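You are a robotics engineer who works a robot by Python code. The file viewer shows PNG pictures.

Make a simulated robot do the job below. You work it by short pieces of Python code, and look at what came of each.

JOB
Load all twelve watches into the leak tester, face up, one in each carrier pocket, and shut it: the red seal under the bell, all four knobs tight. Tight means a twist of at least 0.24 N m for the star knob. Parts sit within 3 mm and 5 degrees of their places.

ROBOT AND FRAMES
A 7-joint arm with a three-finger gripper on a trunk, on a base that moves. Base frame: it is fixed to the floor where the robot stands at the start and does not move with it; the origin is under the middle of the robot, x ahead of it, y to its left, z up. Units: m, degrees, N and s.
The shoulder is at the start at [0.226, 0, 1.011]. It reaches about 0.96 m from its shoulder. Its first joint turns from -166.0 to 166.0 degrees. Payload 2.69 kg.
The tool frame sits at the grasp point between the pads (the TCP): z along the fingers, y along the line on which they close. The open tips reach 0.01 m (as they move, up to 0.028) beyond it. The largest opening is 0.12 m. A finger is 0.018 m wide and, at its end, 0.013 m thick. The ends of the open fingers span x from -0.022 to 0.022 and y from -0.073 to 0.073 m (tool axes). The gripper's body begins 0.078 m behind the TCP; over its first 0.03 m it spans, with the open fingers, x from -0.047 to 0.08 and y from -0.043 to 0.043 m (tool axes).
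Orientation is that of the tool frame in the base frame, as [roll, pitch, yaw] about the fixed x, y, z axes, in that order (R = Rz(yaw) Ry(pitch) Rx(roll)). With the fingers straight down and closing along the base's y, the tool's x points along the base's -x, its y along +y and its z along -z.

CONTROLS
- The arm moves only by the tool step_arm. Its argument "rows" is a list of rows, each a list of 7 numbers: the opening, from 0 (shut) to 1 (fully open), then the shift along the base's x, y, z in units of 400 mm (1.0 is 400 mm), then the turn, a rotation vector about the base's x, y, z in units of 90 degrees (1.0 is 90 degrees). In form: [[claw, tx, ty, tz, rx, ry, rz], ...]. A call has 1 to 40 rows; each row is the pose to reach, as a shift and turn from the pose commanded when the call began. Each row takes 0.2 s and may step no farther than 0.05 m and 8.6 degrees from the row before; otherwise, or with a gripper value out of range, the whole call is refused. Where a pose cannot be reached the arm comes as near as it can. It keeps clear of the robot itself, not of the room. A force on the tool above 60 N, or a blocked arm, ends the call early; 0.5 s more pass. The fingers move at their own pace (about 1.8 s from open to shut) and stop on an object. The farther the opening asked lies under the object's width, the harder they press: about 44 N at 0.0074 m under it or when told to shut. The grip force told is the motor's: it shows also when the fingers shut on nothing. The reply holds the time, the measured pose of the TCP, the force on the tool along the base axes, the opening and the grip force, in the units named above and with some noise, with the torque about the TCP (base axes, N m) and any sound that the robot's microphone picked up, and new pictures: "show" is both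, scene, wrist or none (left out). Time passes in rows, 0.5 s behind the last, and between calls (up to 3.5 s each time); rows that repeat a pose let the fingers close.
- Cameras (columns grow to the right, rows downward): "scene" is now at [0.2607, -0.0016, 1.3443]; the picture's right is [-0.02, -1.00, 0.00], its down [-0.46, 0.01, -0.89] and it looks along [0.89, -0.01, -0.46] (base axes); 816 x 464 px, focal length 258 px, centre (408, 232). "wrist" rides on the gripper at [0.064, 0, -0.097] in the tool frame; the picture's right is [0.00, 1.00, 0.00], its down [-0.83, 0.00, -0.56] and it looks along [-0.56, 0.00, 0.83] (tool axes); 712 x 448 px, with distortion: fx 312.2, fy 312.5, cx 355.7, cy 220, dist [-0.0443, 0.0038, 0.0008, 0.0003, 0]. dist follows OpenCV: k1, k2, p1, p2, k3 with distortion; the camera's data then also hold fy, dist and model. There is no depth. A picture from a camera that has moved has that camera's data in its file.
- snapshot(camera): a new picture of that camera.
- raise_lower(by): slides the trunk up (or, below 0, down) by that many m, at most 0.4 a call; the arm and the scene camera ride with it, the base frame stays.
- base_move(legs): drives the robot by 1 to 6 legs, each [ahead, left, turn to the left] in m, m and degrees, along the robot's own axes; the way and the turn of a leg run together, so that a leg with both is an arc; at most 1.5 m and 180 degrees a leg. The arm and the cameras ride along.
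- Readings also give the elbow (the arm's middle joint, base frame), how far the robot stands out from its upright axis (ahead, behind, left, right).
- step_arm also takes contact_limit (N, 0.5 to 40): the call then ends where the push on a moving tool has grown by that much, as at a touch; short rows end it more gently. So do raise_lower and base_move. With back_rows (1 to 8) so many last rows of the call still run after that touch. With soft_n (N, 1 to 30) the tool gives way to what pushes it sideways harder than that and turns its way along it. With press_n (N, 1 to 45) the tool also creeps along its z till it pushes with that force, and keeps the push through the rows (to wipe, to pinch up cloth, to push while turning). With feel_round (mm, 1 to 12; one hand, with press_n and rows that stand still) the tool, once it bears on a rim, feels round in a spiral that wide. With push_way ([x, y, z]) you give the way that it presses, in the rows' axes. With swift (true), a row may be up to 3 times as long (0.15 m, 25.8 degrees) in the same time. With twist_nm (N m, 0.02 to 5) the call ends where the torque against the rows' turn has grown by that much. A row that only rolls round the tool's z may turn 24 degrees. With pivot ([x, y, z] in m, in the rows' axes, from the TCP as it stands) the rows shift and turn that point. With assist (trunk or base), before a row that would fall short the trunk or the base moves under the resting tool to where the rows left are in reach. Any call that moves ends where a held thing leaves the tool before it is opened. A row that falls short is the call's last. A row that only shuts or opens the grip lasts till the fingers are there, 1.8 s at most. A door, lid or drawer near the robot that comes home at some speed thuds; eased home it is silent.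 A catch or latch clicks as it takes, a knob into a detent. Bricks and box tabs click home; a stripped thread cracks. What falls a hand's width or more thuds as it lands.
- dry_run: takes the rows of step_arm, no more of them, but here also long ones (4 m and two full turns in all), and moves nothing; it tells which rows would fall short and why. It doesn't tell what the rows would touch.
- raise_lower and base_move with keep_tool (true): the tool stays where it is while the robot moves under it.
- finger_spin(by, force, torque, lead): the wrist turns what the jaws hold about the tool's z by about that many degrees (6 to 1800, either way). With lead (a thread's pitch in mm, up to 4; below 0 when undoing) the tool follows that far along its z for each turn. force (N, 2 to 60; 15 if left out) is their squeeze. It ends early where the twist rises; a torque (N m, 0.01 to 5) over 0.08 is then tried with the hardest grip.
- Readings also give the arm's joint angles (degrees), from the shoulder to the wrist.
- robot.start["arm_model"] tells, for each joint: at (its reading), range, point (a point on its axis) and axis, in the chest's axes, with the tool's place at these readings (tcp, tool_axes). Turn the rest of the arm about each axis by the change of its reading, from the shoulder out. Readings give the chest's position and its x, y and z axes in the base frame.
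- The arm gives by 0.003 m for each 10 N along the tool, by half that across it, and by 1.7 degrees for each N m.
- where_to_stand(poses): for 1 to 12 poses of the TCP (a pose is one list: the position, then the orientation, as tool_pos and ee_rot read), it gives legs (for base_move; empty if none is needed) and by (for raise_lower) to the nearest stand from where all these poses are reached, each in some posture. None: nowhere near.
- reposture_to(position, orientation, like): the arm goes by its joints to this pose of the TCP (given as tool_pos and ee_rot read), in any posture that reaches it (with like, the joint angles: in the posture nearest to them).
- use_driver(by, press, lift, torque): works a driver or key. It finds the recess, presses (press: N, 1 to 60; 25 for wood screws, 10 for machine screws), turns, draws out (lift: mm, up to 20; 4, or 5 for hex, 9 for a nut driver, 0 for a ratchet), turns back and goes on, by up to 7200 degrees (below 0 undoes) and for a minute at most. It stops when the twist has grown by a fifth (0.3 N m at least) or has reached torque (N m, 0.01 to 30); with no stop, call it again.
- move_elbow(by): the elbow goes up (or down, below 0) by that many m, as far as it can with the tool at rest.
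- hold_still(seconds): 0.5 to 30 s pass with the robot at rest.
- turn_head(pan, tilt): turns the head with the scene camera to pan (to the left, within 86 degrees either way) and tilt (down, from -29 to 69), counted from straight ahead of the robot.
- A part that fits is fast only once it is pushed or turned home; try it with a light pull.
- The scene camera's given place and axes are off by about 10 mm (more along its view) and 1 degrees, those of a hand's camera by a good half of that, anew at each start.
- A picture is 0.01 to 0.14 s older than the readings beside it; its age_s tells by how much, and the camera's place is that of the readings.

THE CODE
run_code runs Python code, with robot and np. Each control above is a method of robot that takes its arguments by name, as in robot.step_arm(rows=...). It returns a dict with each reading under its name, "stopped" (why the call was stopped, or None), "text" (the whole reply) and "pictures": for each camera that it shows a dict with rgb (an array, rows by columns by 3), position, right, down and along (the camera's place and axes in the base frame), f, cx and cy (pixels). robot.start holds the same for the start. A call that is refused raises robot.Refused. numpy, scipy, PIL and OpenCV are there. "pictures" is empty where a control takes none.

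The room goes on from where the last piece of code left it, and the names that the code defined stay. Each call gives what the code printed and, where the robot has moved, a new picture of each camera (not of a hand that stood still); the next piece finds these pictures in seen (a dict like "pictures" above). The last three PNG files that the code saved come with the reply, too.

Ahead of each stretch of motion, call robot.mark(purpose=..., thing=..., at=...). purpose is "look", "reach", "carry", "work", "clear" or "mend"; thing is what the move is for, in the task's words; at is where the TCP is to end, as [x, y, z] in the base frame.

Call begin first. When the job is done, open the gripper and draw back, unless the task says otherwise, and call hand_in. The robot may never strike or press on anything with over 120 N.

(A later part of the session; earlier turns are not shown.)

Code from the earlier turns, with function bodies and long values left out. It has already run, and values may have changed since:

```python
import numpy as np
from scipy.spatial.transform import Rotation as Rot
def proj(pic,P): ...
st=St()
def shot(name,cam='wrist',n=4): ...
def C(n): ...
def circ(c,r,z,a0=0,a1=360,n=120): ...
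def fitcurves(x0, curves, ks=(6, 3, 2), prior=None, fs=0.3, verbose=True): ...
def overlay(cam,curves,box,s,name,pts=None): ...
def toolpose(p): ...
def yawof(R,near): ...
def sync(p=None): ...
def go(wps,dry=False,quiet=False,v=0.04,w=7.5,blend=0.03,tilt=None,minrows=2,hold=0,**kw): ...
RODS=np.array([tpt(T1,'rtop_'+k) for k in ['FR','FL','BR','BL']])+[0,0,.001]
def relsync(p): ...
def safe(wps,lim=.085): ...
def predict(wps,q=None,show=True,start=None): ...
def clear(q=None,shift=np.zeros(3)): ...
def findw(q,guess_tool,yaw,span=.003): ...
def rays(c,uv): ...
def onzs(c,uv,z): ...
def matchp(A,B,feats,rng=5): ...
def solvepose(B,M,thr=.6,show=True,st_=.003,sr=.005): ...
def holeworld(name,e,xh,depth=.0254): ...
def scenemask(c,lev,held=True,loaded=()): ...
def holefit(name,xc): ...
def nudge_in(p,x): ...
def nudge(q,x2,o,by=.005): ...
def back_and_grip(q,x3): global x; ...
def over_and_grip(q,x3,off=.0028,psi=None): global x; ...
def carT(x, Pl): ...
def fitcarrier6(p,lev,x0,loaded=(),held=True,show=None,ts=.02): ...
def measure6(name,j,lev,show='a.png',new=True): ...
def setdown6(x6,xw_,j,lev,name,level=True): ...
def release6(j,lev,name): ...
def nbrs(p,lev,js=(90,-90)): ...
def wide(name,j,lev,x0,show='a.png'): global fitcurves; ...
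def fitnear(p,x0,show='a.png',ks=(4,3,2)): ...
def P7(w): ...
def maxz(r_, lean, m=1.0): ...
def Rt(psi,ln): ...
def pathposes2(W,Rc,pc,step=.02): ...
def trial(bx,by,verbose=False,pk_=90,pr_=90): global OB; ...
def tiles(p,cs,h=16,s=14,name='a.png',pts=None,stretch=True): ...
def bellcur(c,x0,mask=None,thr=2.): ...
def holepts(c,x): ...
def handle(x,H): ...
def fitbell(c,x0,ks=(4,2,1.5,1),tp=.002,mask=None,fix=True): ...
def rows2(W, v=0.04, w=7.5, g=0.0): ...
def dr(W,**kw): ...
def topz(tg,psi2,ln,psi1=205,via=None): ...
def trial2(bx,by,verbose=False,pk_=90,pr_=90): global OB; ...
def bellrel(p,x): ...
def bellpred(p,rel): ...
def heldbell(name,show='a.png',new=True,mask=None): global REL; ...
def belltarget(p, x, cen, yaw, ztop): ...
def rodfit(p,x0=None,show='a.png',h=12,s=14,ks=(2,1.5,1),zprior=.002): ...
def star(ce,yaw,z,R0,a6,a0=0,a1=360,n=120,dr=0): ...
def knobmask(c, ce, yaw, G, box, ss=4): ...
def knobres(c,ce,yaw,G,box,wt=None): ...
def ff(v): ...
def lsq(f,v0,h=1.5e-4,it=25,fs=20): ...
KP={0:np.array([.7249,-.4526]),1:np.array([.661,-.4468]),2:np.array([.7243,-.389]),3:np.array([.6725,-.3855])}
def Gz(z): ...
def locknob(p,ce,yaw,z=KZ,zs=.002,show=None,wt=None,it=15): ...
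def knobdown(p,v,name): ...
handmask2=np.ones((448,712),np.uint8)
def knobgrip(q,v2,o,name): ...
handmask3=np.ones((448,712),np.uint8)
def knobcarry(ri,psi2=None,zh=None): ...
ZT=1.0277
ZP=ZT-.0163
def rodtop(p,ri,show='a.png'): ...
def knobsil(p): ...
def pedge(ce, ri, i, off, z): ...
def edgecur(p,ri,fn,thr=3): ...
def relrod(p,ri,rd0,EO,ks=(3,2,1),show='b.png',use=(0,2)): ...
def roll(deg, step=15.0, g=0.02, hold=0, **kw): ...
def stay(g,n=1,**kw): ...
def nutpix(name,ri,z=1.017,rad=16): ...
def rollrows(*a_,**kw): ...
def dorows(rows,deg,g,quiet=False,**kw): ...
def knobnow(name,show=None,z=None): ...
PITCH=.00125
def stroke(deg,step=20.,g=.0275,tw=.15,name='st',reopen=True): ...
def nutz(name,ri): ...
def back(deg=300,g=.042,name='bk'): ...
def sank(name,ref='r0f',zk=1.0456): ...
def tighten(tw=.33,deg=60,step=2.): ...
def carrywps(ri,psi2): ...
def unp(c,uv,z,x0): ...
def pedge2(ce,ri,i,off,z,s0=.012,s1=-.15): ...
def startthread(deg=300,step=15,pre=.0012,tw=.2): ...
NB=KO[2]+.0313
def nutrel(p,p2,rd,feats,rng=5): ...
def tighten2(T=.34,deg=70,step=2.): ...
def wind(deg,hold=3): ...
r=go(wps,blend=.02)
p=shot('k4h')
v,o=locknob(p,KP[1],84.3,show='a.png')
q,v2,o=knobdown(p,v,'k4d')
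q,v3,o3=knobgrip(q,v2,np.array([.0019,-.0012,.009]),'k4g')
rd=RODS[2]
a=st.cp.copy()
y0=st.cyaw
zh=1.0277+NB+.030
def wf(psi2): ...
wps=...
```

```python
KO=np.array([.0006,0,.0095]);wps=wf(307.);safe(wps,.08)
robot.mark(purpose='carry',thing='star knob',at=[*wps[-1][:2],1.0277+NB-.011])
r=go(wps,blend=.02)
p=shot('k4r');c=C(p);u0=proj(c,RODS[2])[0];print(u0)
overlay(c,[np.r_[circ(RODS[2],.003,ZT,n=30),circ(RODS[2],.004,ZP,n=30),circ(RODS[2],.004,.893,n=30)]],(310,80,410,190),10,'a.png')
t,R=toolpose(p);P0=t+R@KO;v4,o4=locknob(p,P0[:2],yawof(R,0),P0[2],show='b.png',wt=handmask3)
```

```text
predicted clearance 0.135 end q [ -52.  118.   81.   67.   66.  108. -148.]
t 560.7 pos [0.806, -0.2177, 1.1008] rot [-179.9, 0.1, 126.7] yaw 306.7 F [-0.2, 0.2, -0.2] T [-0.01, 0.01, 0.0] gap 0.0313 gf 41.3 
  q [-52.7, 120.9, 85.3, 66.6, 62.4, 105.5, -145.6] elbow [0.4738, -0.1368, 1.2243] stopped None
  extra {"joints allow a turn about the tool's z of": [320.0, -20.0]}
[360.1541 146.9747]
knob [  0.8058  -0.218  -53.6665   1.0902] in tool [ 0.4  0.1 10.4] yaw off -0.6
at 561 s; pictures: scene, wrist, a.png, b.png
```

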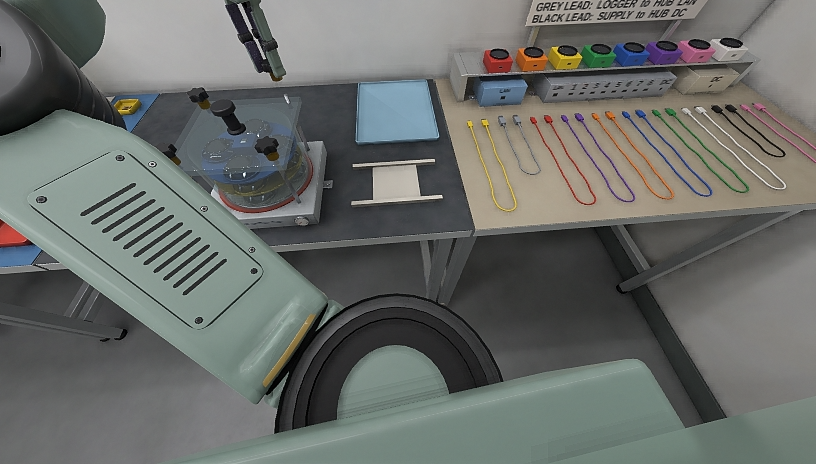

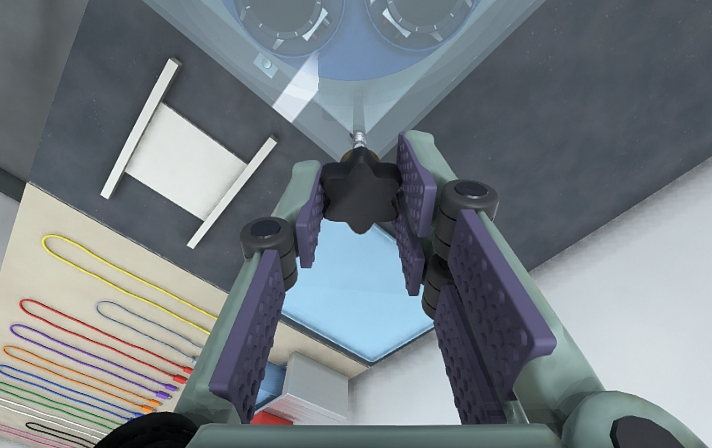

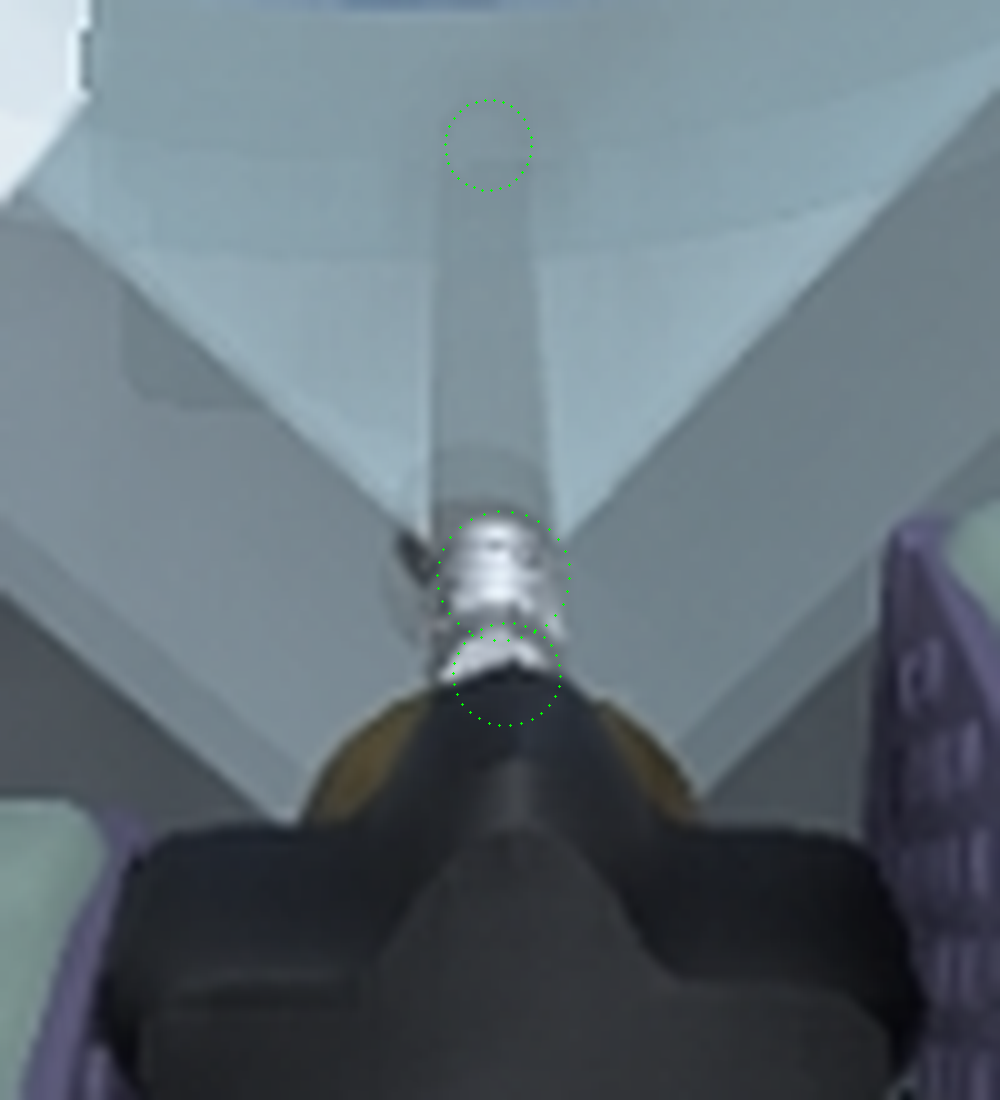

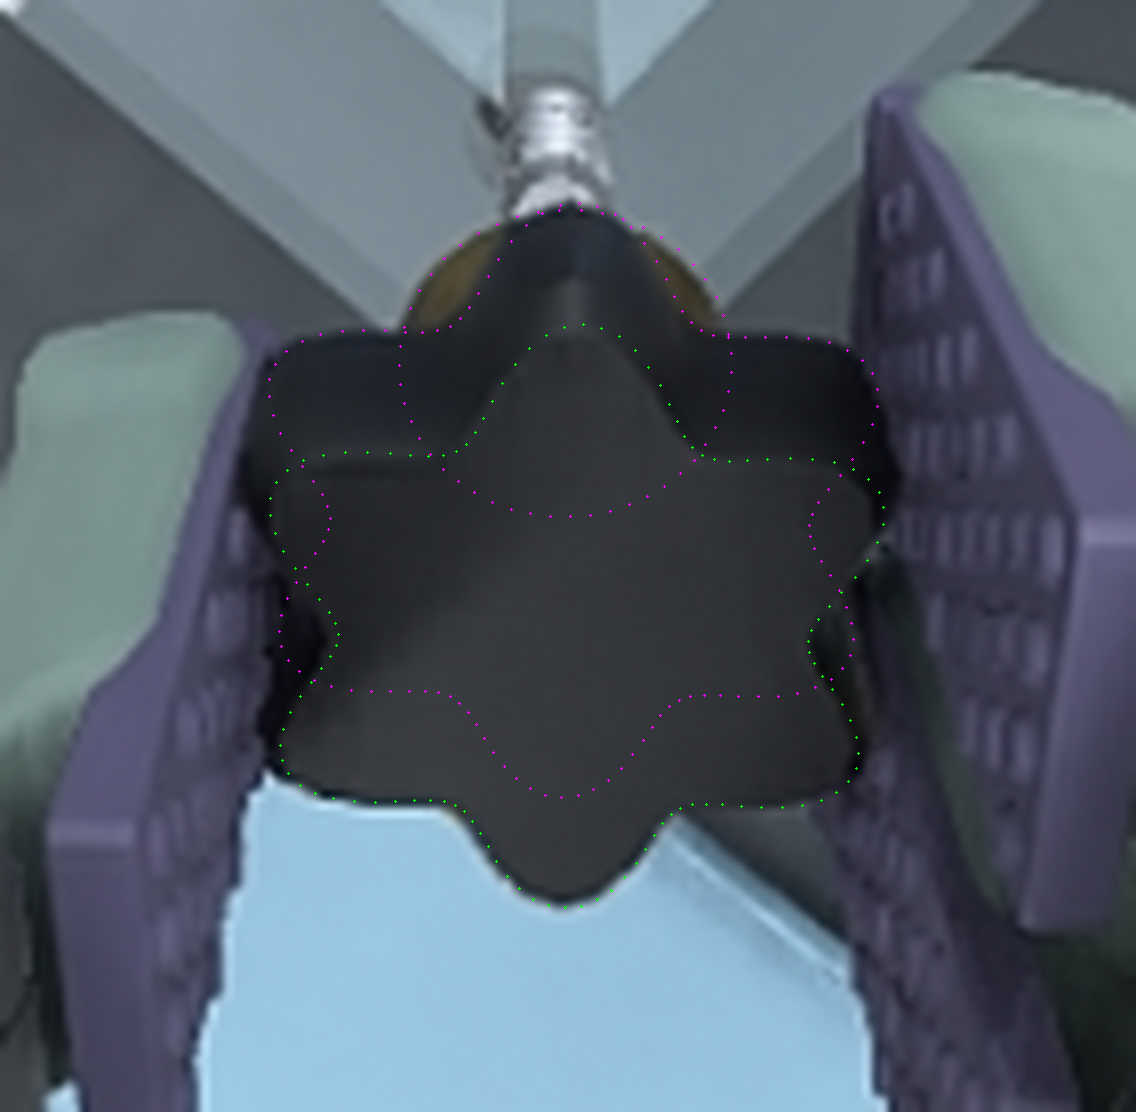

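```python
KO=np.array([.0005,0,.010]);NB=KO[2]+.0313
rd=unp(c,u0+np.array([-.9,.5]),ZT,RODS[2][:2])
e0=np.array([.0198,.020,.0218,.0218])
EO=fitcurves(e0,edgecur(p,2,lambda x:(rd,x)),ks=(2.5,1.5,1),prior=lambda x:(x-e0)/.003);print(EO)
rd1,d=relrod(p,2,rd,EO,show='a.png')
relsync(p);a=st.cp+d+np.array([0,0,.004])
r=go([[a[0],a[1],a[2]+.012,st.cyaw,.02],[*a,st.cyaw,.02]],v=.01,blend=.003)
p2=shot('k4r2');rd2,d=relrod(p2,2,rd,EO,ks=(5,3,2,1))
feats=[(174,62,.855,10,10),(272,140,.855,9,9),(108,194,.855,9,9),(192,243,.855,9,9),(266,65,.85,12,12),(32,186,.845,12,12),(290,35,.98,32,16),(420,25,.98,36,16),(370,358,.86,12,9),(500,36,1.009,12,12),(215,47,1.009,12,12),(359,120,.97,9,6)]
c2,d2=nutrel(p,p2,rd,feats)
```

```text
n [47, 52, 54, 55] med res 0.04
[0.019  0.0191 0.0207 0.0209]
n [47, 54] med res 0.04
rod [ 0.8072 -0.2201] to go [  1.6   -1.98 -31.58]
t 561.9 pos [0.8081, -0.2206, 1.0709] rot [-179.9, -0.1, 127.3] yaw 307.3 F [0.6, -0.8, -0.9] T [-0.01, -0.01, -0.02] gap 0.0313 gf 41.8 
  q [-53.9, 118.2, 85.0, 70.9, 64.3, 103.1, -148.2] elbow [0.4709, -0.1265, 1.2089] stopped None
  extra {"joints allow a turn about the tool's z of": [320.0, -20.0]}
n [35, 44] med res 0.04
rod [ 0.8075 -0.2183] to go [ 0.15  0.35 -1.84]
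(174, 62) ncc 0.99 [ 1.24 -1.23] [0.05 0.19]
(272, 140) ncc 1.00 [ 1.13 -0.62] [ 0.04 -0.01]
(108, 194) ncc 1.00 [ 0.67 -0.34] [ 0.03 -0.1 ]
(192, 243) ncc 1.00 [ 0.71 -0.14] [-0.01 -0.09]
(266, 65) ncc 0.95 [ 1.38 -0.78] [-0.   -0.08]
(32, 186) ncc 0.82 [ 0.64 -0.63] [-0.03  0.09]
(290, 35) ncc 0.99 [ 2.56 -2.26] [-0.1   0.09]
(420, 25) ncc 0.98 [ 2.51 -2.24] [0.25 0.05]
(370, 358) ncc 0.98 [0.95 0.23] [-0.08 -0.  ]
(500, 36) ncc 0.95 [-5.44  5.39] [ 1.06 -0.46]
(215, 47) ncc 0.99 [ 3.16 -1.9 ] [-0.07 -0.03]
(359, 120) ncc 0.99 [ 2.14 -0.79] [-0.01 -0.14]
dpos mm [-0.25 -1.75  0.02] drot deg [0.06 0.08 0.01] sd [0.13 0.1  0.24]
to go [ 0.2472  0.2282 -1.7593]
at 562 s; pictures: scene, wrist, a.png, b.png
```

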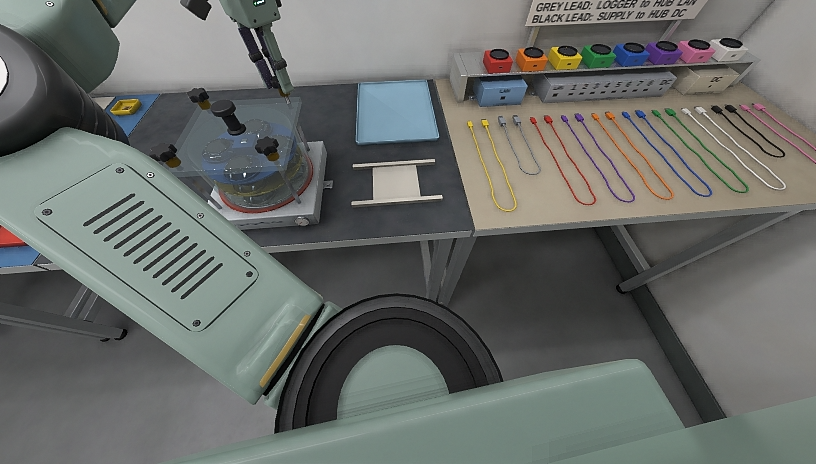

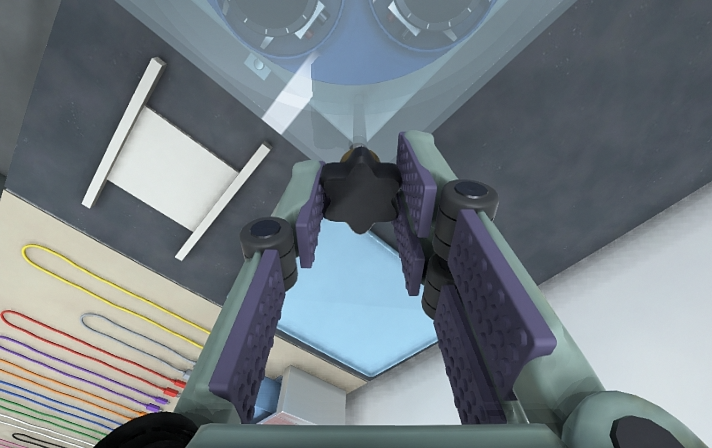

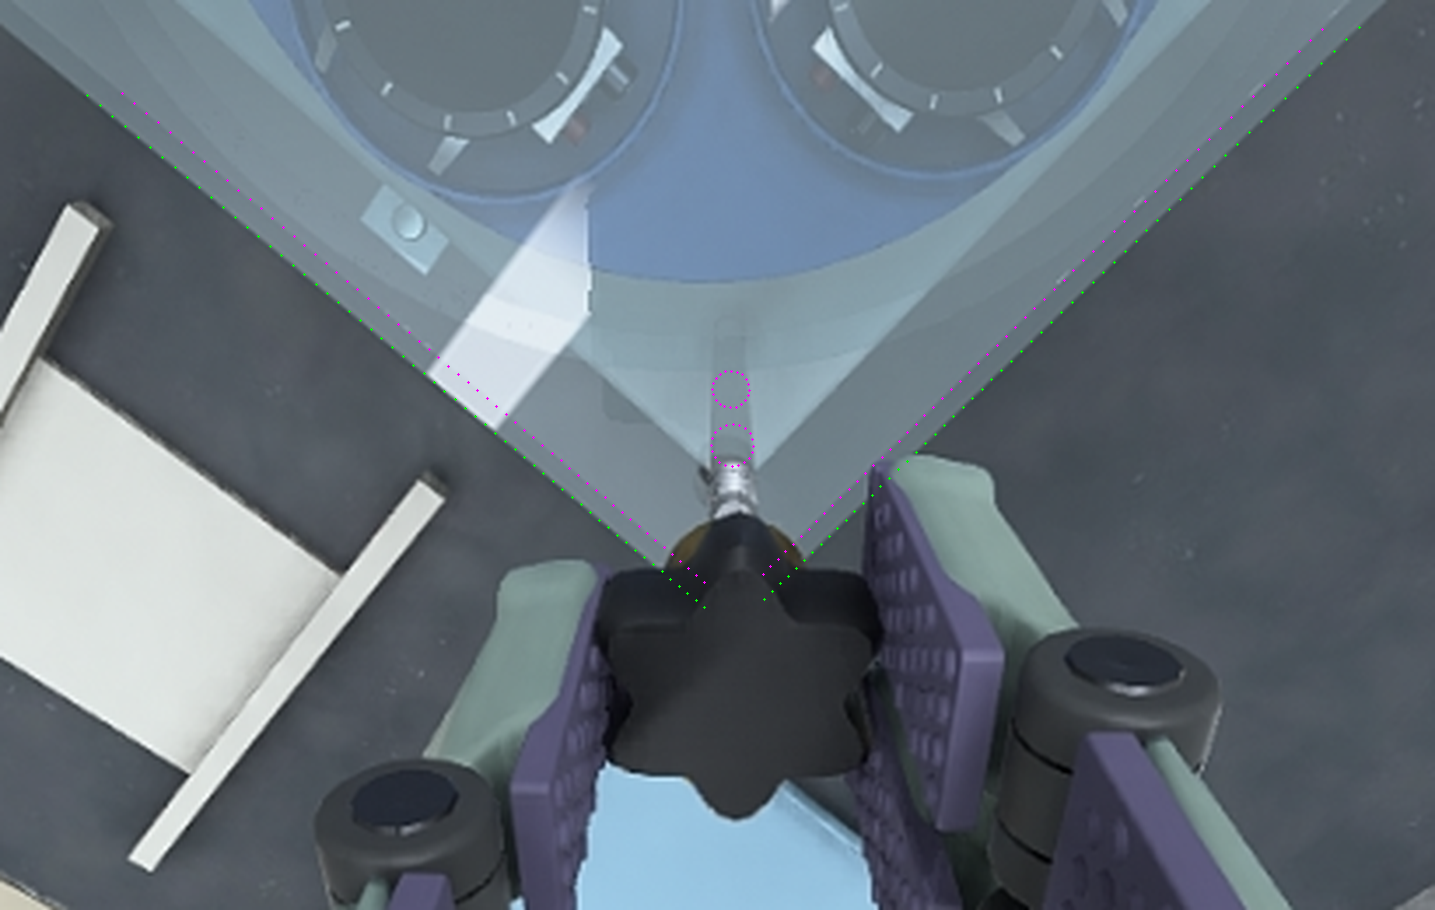

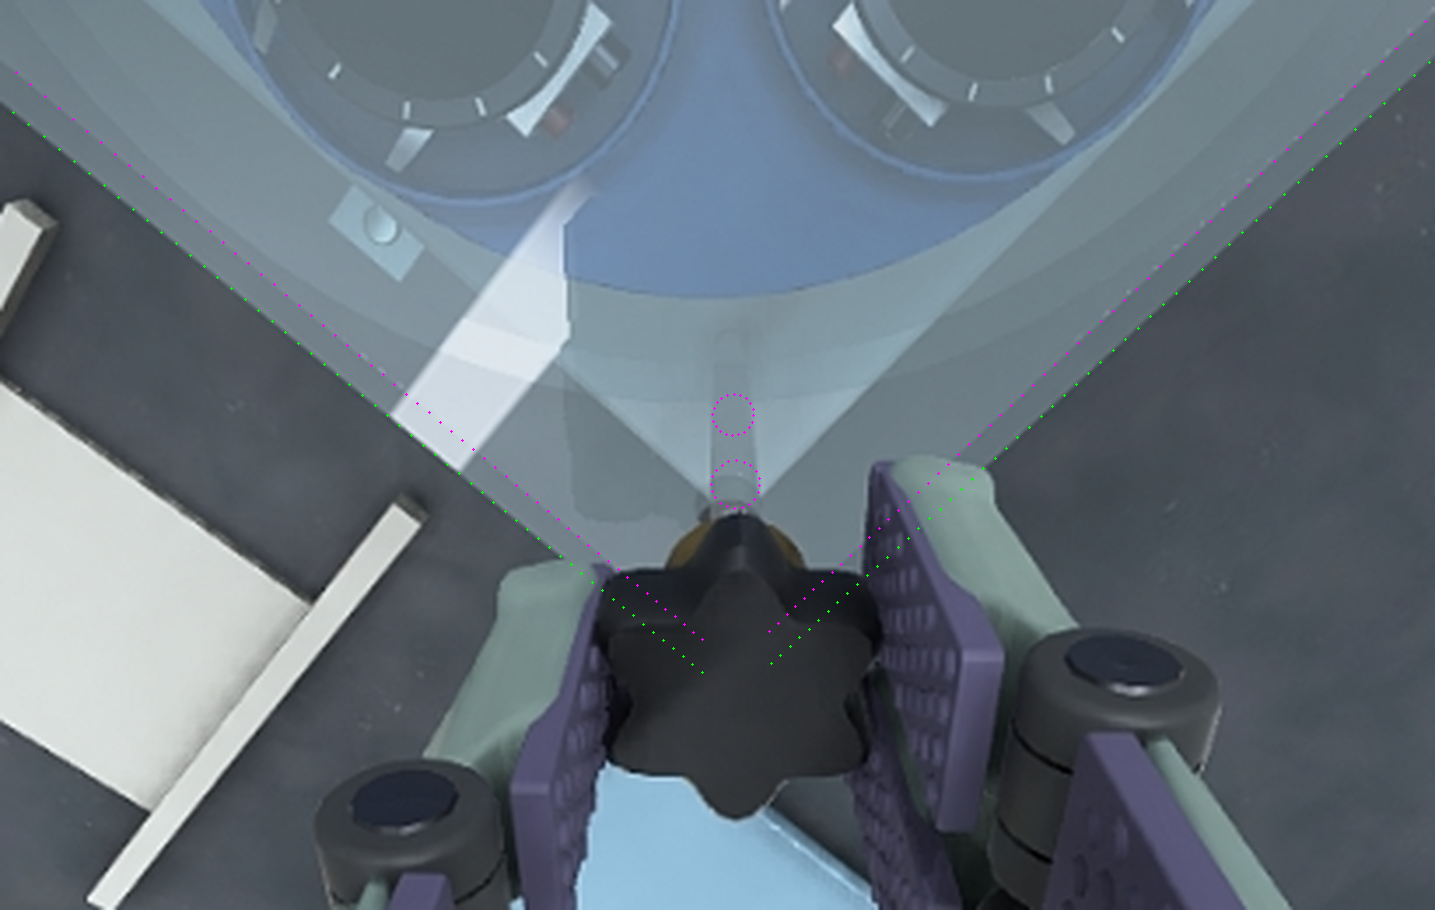

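```python
z0=st.cp[2];b=st.cp+np.array([.0002,.0003,-.017])
r=go([[*b,st.cyaw,.02]],v=.0016,contact_limit=4);print((z0-st.cp[2])*1000)
```

```text
t 564.9 pos [0.8078, -0.2199, 1.0598] rot [-179.9, -0.1, 127.3] yaw 307.3 F [-4.2, 0.2, -0.3] T [0.02, -0.05, -0.04] gap 0.0313 gf 41.2 
  q [-54.4, 117.4, 85.5, 72.4, 64.7, 101.9, -148.7] elbow [0.4703, -0.1223, 1.2022] stopped stopped in row 12: the force on the tool changed by as much as was asked; the commanded pose now lies on the row's line, as far along as the tool got
  extra {"joints allow a turn about the tool's z of": [320.0, -20.0], 'stopped in row 12': "the force on the tool changed by as much as was asked; the commanded pose now lies on the row's line, as far along as the tool got"}
14.696319548638925
at 565 s; pictures: scene, wrist
```

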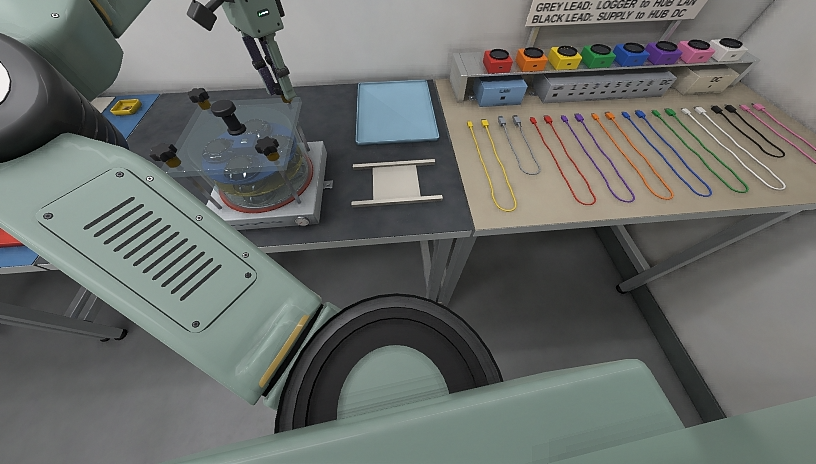

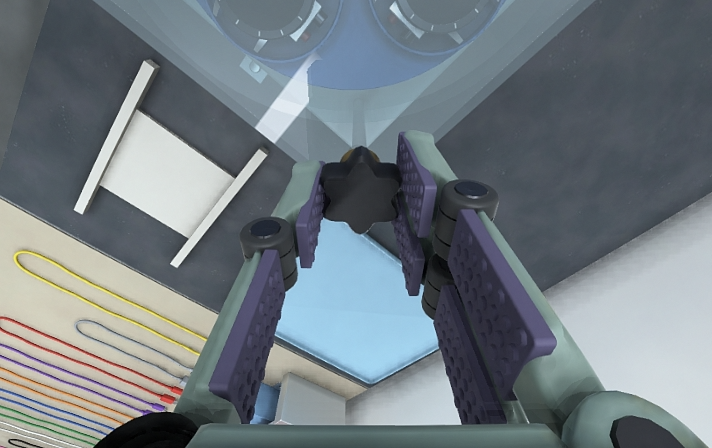

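```python
robot.mark(purpose='work',thing='star knob',at=[*st.cp[:2],1.052])
rows=rollrows(300,15,.02,dz=-PITCH*300/360);k0=st.cR@np.array([KO[0],KO[1],0])
for i,r_ in enumerate(rows):
    s_=min(1,(i+1)/2);dd=np.array([-.0006,0,-.0014])*s_-(Rot.from_rotvec(np.radians(np.array(r_[4:])*90)).as_matrix()@k0-k0)
    for j in range(3): r_[1+j]+=float(dd[j]/.4)
r=dorows(rows,300,.02,twist_nm=.2)
if r['stopped'] is None and np.linalg.norm(r['force'])<9:
    o=back(300);r=stroke(300,step=20);print(clear())
```

```text
t 569.5 pos [0.8075, -0.2193, 1.0568] rot [-179.9, 0.0, -172.8] yaw 7.2 F [0.7, -0.5, 3.6] T [-0.01, -0.02, 0.05] gap 0.0313 gf 42.2 
  q [-53.1, 110.1, 75.8, 72.3, 74.1, 108.9, 148.7] elbow [0.4866, -0.1145, 1.1693] stopped None
  extra {"joints allow a turn about the tool's z of": [20.0, -320.0]}
knob [  0.8073  -0.2189 -52.9652   1.0488] in tool [ 1.4 -0.1  7.4] yaw off -0.4
[-54.7, 118.1, 86.5, 73.0, 64.0, 100.8, -148.7] [0.4, -0.3, -0.8]
recentred
grip 0.0313 16.4 [-0.5, 0.0, 0.8]
t 578.8 pos [0.8072, -0.2207, 1.0564] rot [-179.6, -0.2, -173.1] yaw 6.9 F [-0.4, -2.4, 0.4] T [-0.01, -0.05, -0.03] gap 0.0313 gf 16.7 
  q [-52.5, 107.4, 72.4, 72.5, 77.4, 111.5, 148.1] elbow [0.493, -0.1101, 1.1525] stopped None
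  extra {"joints allow a turn about the tool's z of": [20.0, -320.0]}
turned 300
[0.215 0.17 ]
at 579 s; pictures: scene, wrist
```

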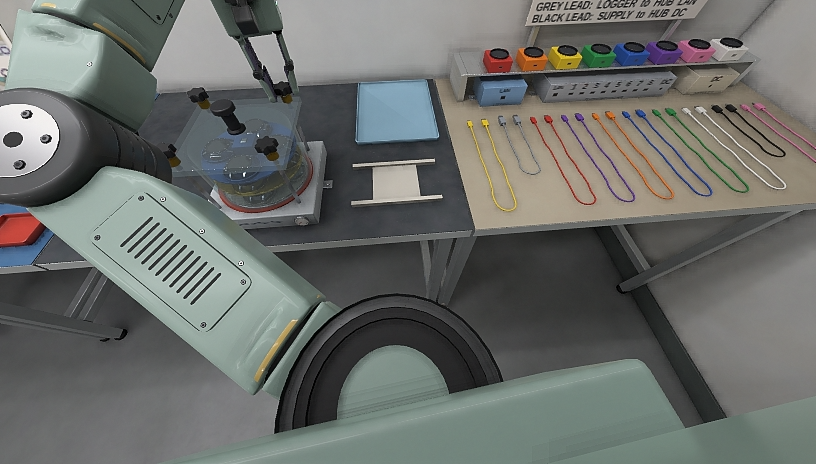

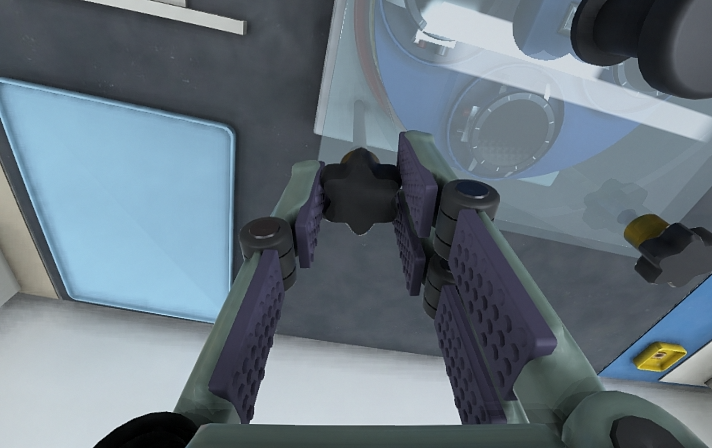

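```python
for stp,tw in [(20,.15),(14,.13),(9,.12)]:
    o=back(300);r=stroke(300,step=stp,tw=tw)
    if r['stopped'] is not None or np.linalg.norm(r['force'])>10: break
```

```text
knob [  0.8063  -0.219  -52.9643   1.0475] in tool [-0.  -0.3  8.4] yaw off -0.1
[-55.0, 119.3, 88.1, 73.2, 62.4, 99.6, -147.9] [-0.2, -0.6, 0.3]
grip 0.031 13.2 [-1.2, -0.3, -0.1]
t 586.5 pos [0.8073, -0.2208, 1.055] rot [-179.7, 0.2, -173.2] yaw 6.8 F [-0.5, -3.4, 0.6] T [-0.3, 0.04, 0.02] gap 0.031 gf 16.7 
  q [-53.2, 107.8, 73.3, 73.5, 76.5, 110.2, 148.1] elbow [0.4856, -0.1081, 1.1551] stopped None
  extra {"joints allow a turn about the tool's z of": [20.0, -320.0]}
turned 300
knob [  0.8075  -0.2196 -53.6693   1.0466] in tool [0.5 0.  9.7] yaw off -0.7
[-55.2, 118.5, 86.6, 73.4, 63.5, 100.2, -148.3] [0.8, -0.6, -1.5]
grip 0.0314 14.1 [0.0, 0.1, 0.2]
t 595.9 pos [0.8078, -0.2197, 1.0557] rot [-179.5, 0.3, -173.0] yaw 7.0 F [-0.6, -3.0, 0.4] T [-0.26, 0.06, 0.06] gap 0.0314 gf 14.5 
  q [-53.3, 107.7, 73.1, 73.5, 76.7, 110.0, 148.0] elbow [0.4872, -0.1079, 1.1545] stopped None
  extra {"joints allow a turn about the tool's z of": [20.0, -320.0]}
turned 300
knob [  0.8062  -0.2196 -53.4293   1.047 ] in tool [-0.4 -0.1  7.8] yaw off -0.4
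[-55.3, 118.0, 86.3, 73.6, 63.9, 100.4, -148.6] [-0.2, -0.7, -0.2]
grip 0.0314 13.4 [-0.3, -1.0, 0.1]
t 606.8 pos [0.8073, -0.2205, 1.0537] rot [-179.4, -0.2, -121.8] yaw 58.2 F [0.5, -0.5, 1.0] T [-0.04, 0.07, -0.18] gap 0.0314 gf 17.0 
  q [-53.7, 109.3, 75.3, 73.6, 74.3, 108.3, 97.0] elbow [0.4864, -0.1115, 1.1613] stopped stopped in row 30: the torque grew by the amount asked; the commanded pose is now the measured one
  extra {"joints allow a turn about the tool's z of": [70.0, -270.0], 'stopped in row 30': 'the torque grew by the amount asked; the commanded pose is now the measured one'}
turned 249
at 607 s; pictures: scene, wrist
```

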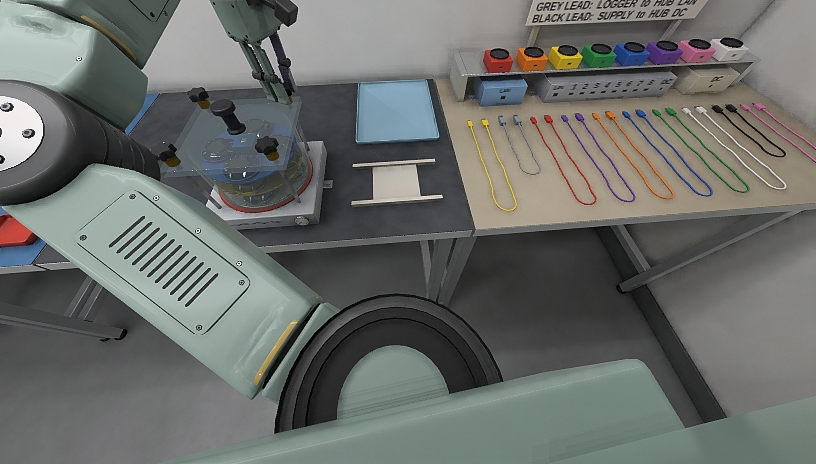

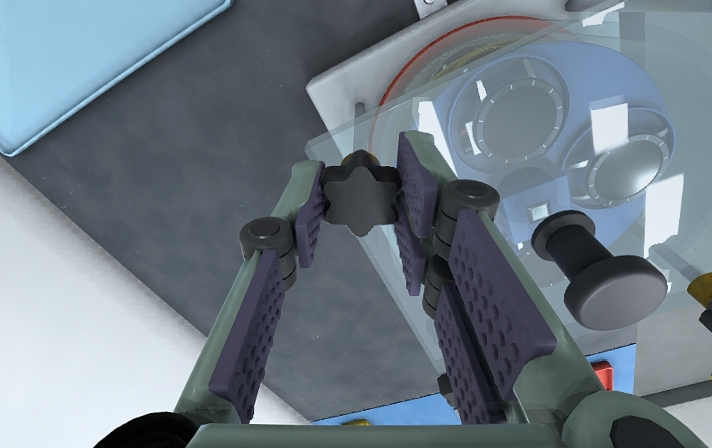

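```python
r=tighten2(deg=60,step=1.5)
```

```text
grip 0.0314 42.3 [0.9, 1.2, 0.5] [0.12, 0.41, -0.13]
t 611.5 pos [0.8072, -0.2204, 1.0535] rot [-179.8, -0.4, -133.7] yaw 46.3 F [-1.0, 2.4, 0.2] T [-0.44, -0.01, -0.26] gap 0.0314 gf 41.6 
  q [-53.2, 108.8, 74.7, 73.1, 75.0, 109.4, 108.9] elbow [0.4875, -0.1097, 1.1585] stopped stopped in row 10: the torque grew by the amount asked; the commanded pose is now the measured one
  extra {"joints allow a turn about the tool's z of": [60.0, -280.0], 'stopped in row 10': 'the torque grew by the amount asked; the commanded pose is now the measured one'}
asked 0.47 turned 11.9
at 612 s; pictures: scene, wrist
```

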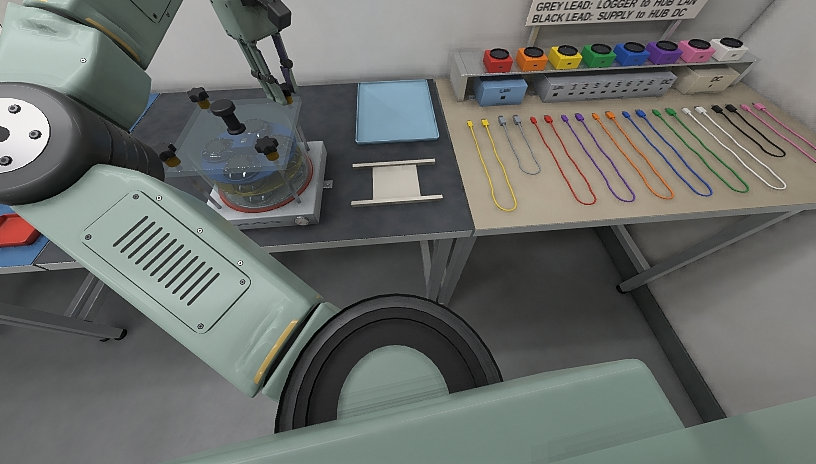

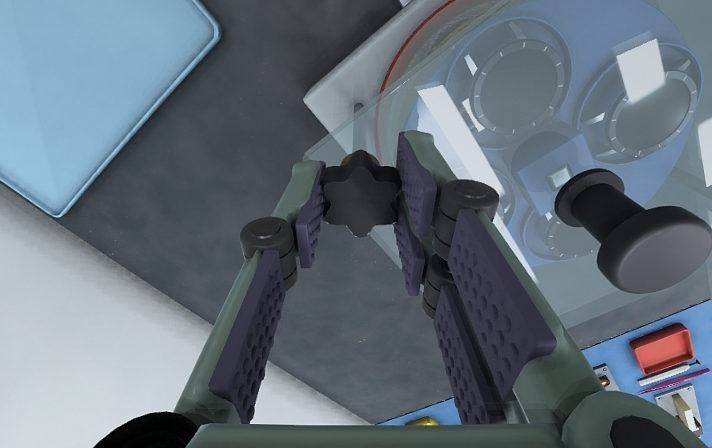

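```python
r=wind(2.0)
```

```text
turned 0.63 F [1.2, -1.9, 0.1] T [0.68, 0.39, 0.43] 109.7 ['mean force']
at 613 s; pictures: scene, wrist
```

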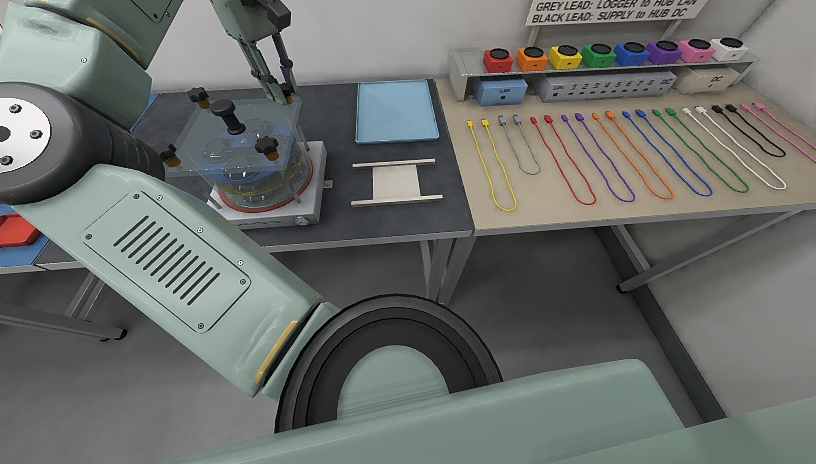

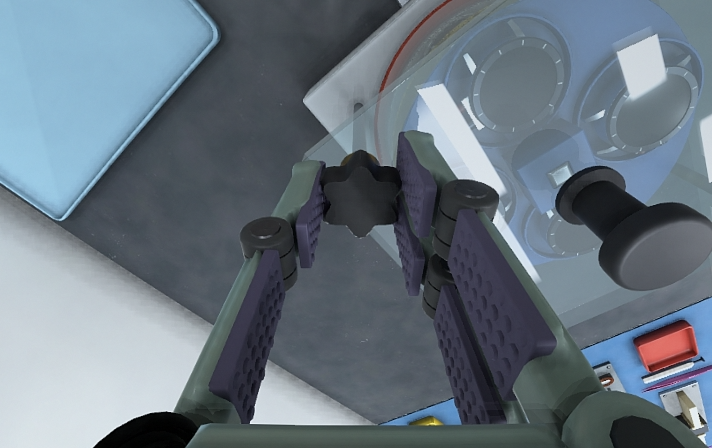

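```python
print([l for l in r['text'].split('\n') if 'sound' in l or 'crack' in l or 'hear' in l])
a=st.cp.copy();y0=st.cyaw;T=RODS[3]
wps=[[a[0],a[1],a[2]+.038,y0,.042],[(a[0]+T[0])/2+.004,(a[1]+T[1])/2,1.098,(y0+86.3)/2,.042],[T[0],T[1],1.093,86.3,.042],[T[0],T[1],1.078,86.3,.042]]
safe(wps,.08);go(wps,dry=True,blend=.012)
robot.mark(purpose='clear',thing='star knob',at=[a[0],a[1],a[2]+.038])
r=stay(.042);print(r['finger_gap'],r['force'])
robot.mark(purpose='reach',thing='star knob',at=[T[0],T[1],1.052])
r=go(wps,blend=.012,v=.03)
p=shot('c2h');v,o=locknob(p,T[:2],86.3,1.0425,show='a.png',wt=handmask2)
```

```text
[]
predicted clearance 0.184 end q [-51. 115.  89.  41.  74. 109. 100.]
9 rows; dry: every row is in reach
0.0415 [0.0, -0.2, -0.2]
t 615.8 pos [0.8216, -0.0563, 1.0782] rot [-179.8, 0.0, -94.3] yaw 85.7 F [0.0, 0.4, -0.1] T [-0.02, 0.0, -0.02] gap 0.0415 gf 0.1 
  q [-51.3, 111.9, 81.2, 42.6, 80.7, 111.6, 99.8] elbow [0.4941, -0.1246, 1.1751] stopped None
  extra {"joints allow a turn about the tool's z of": [70.0, -270.0]}
knob [ 0.8233 -0.0559 86.9409  1.0432] in tool [-0.2 -1.9 35.2] yaw off 1.3
at 616 s; pictures: scene, wrist, a.png
```

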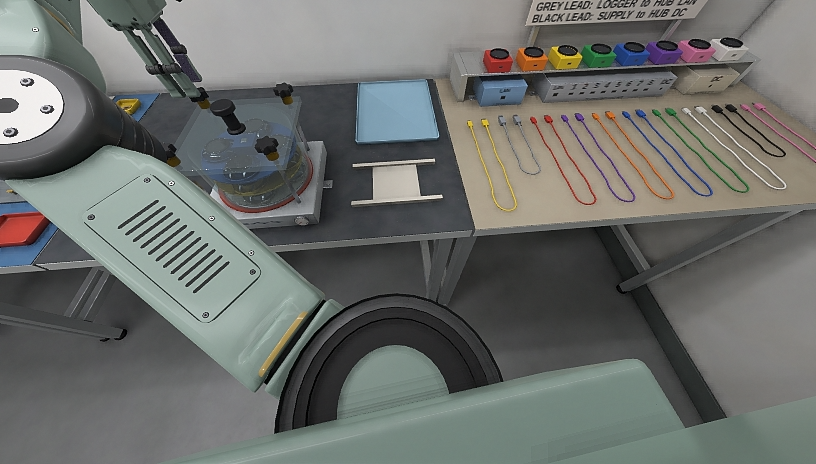

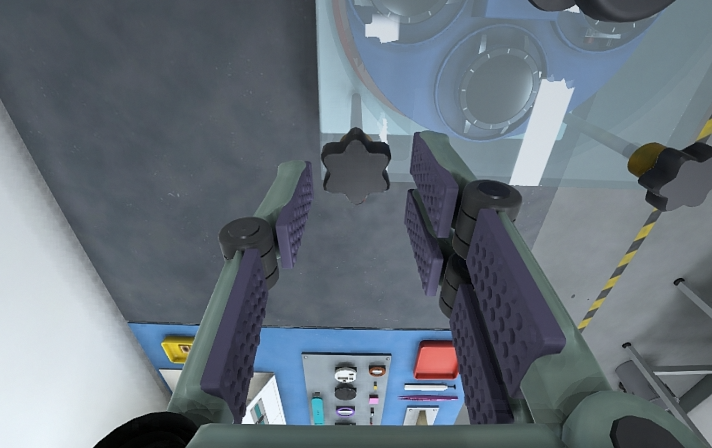

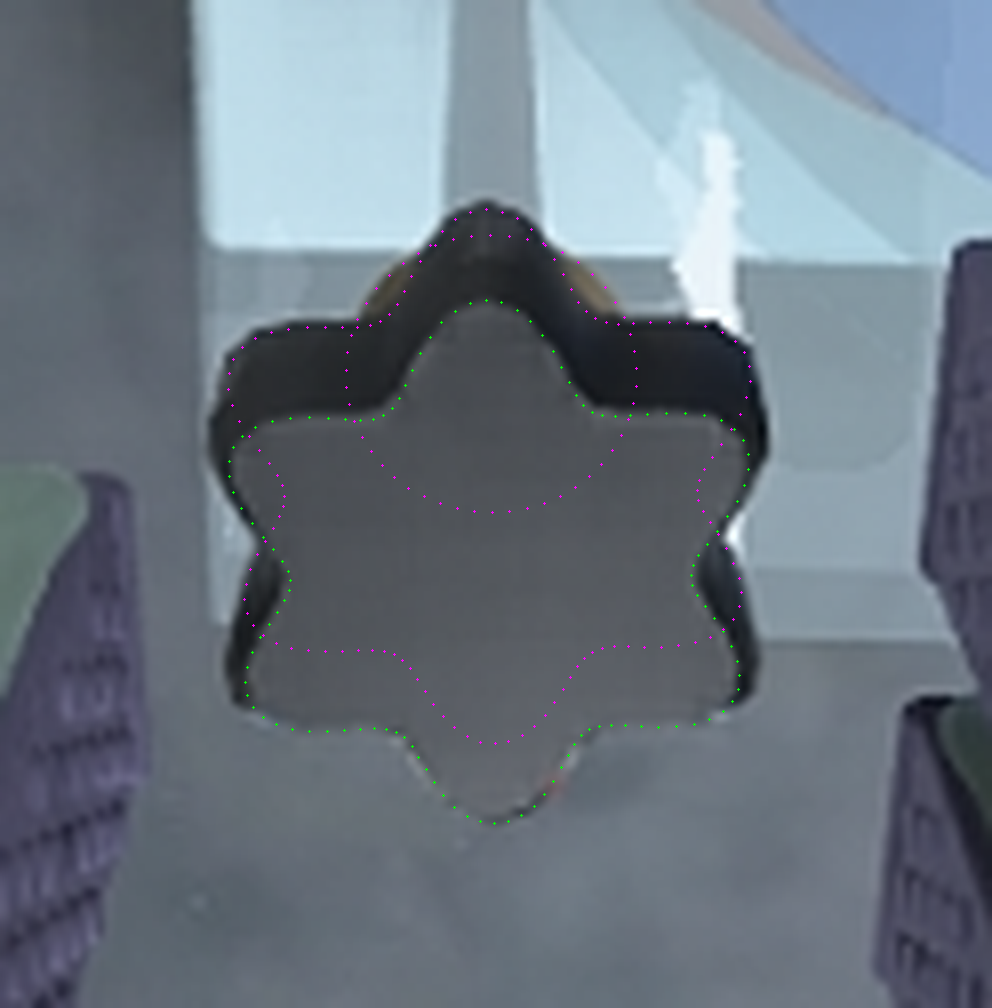

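```python
relsync(p);a=np.r_[v[:2],v[3]+.0095]
r=go([[a[0],a[1],a[2]+.016,86.1,.042],[*a,86.1,.042]],v=.012,blend=.003,quiet=True);print(r['force'])
q,v3,o3=knobnow('c2d','a.png',.009)
robot.mark(purpose='work',thing='star knob',at=list(a))
if np.hypot(o3[0],o3[1])<.0022:
    r=stay(.02,2);sync();print('grip',r['finger_gap'],r['grasp_force'],r['force'],r['torque'])
```

```text
[-0.1, -0.5, -0.3]
knob [ 0.8243 -0.0572 86.9267  1.0435] in tool [ 1.3 -0.1  8.5] yaw off 1.3
grip 0.0315 43.7 [-1.2, -0.2, 0.1] [0.01, 0.1, -0.04]
at 618 s; pictures: scene, wrist, a.png
```

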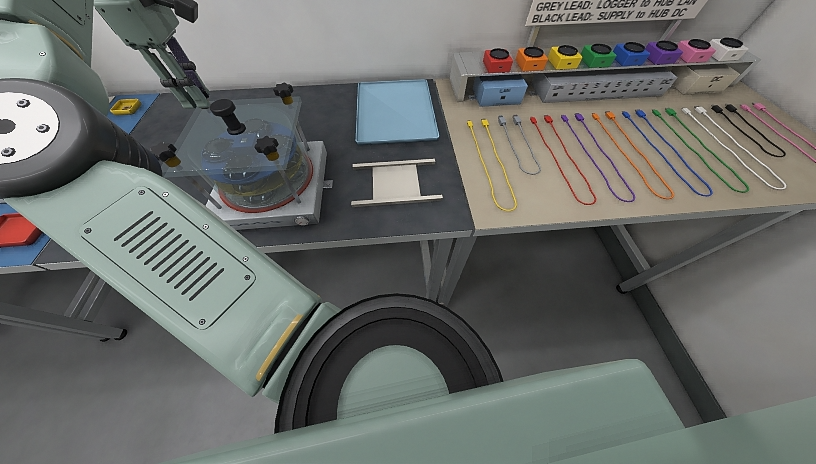

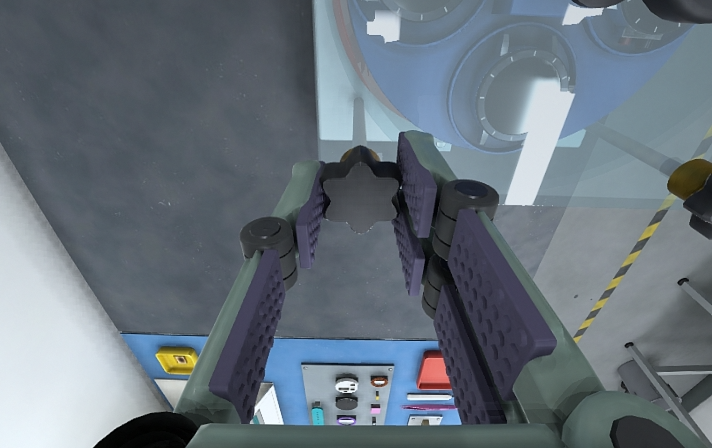

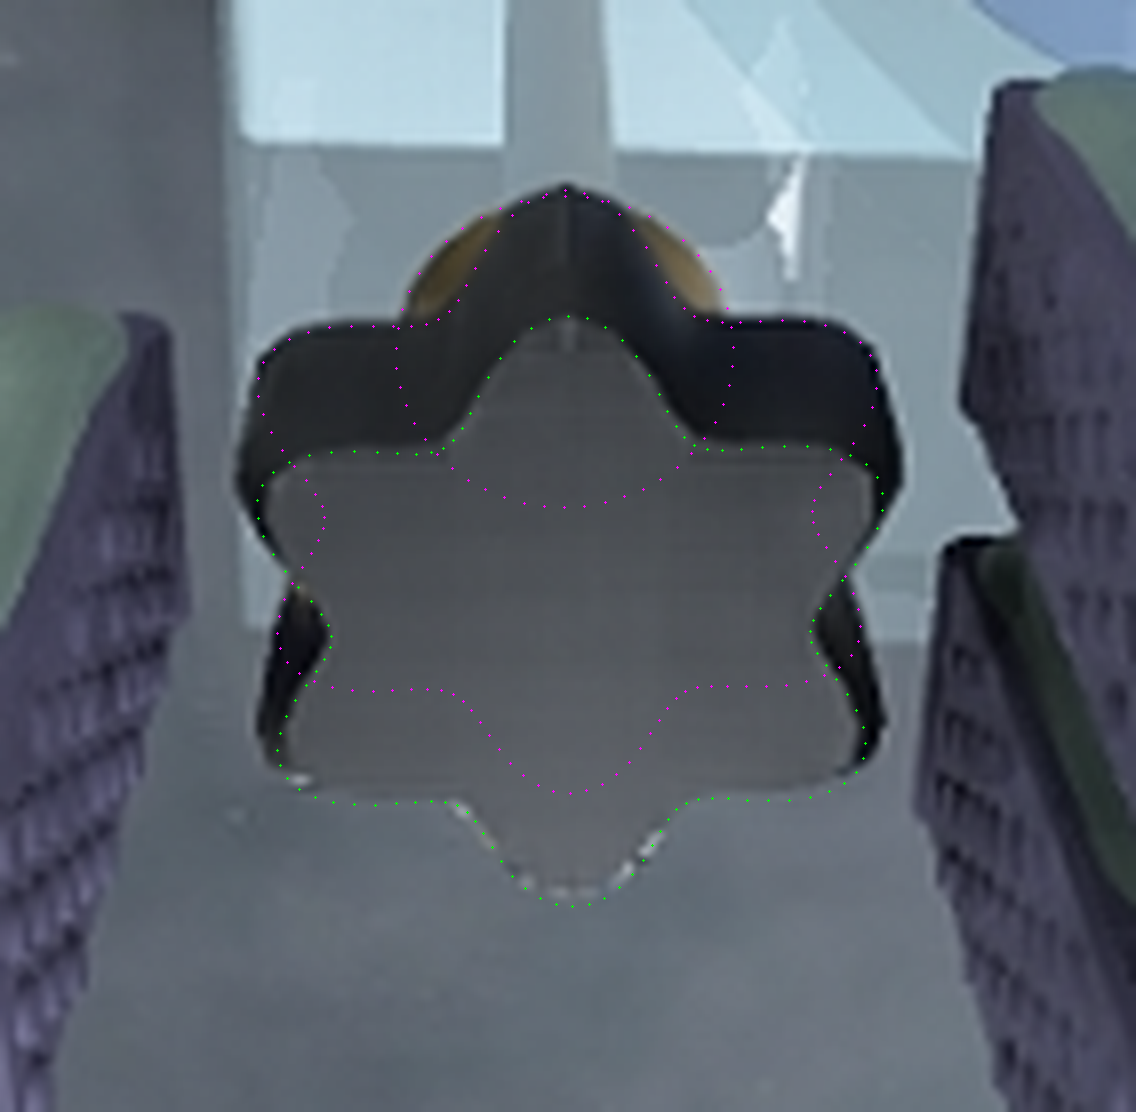

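```python
r=wind(1.4)
```

```text
turned 0.74 F [-3.0, -0.9, -0.7] T [-0.3, -0.06, 0.14] 98.3 ['mean force']
at 619 s; pictures: scene, wrist
```

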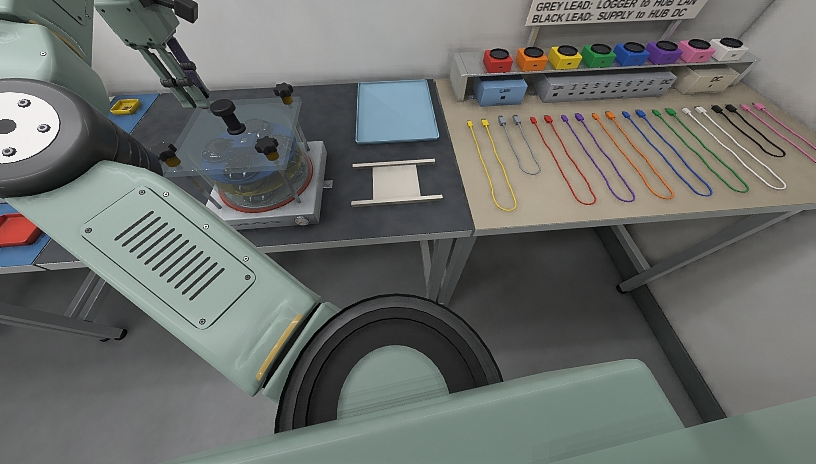

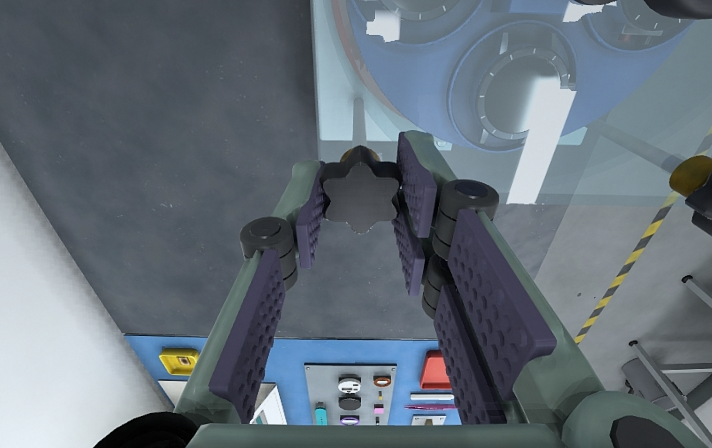

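```python
r=wind(1.0)
```

```text
turned 0.96 F [-4.2, -1.3, 2.0] T [0.21, -0.09, 0.19] 99.4 ['mean force']
at 621 s; pictures: scene, wrist
```

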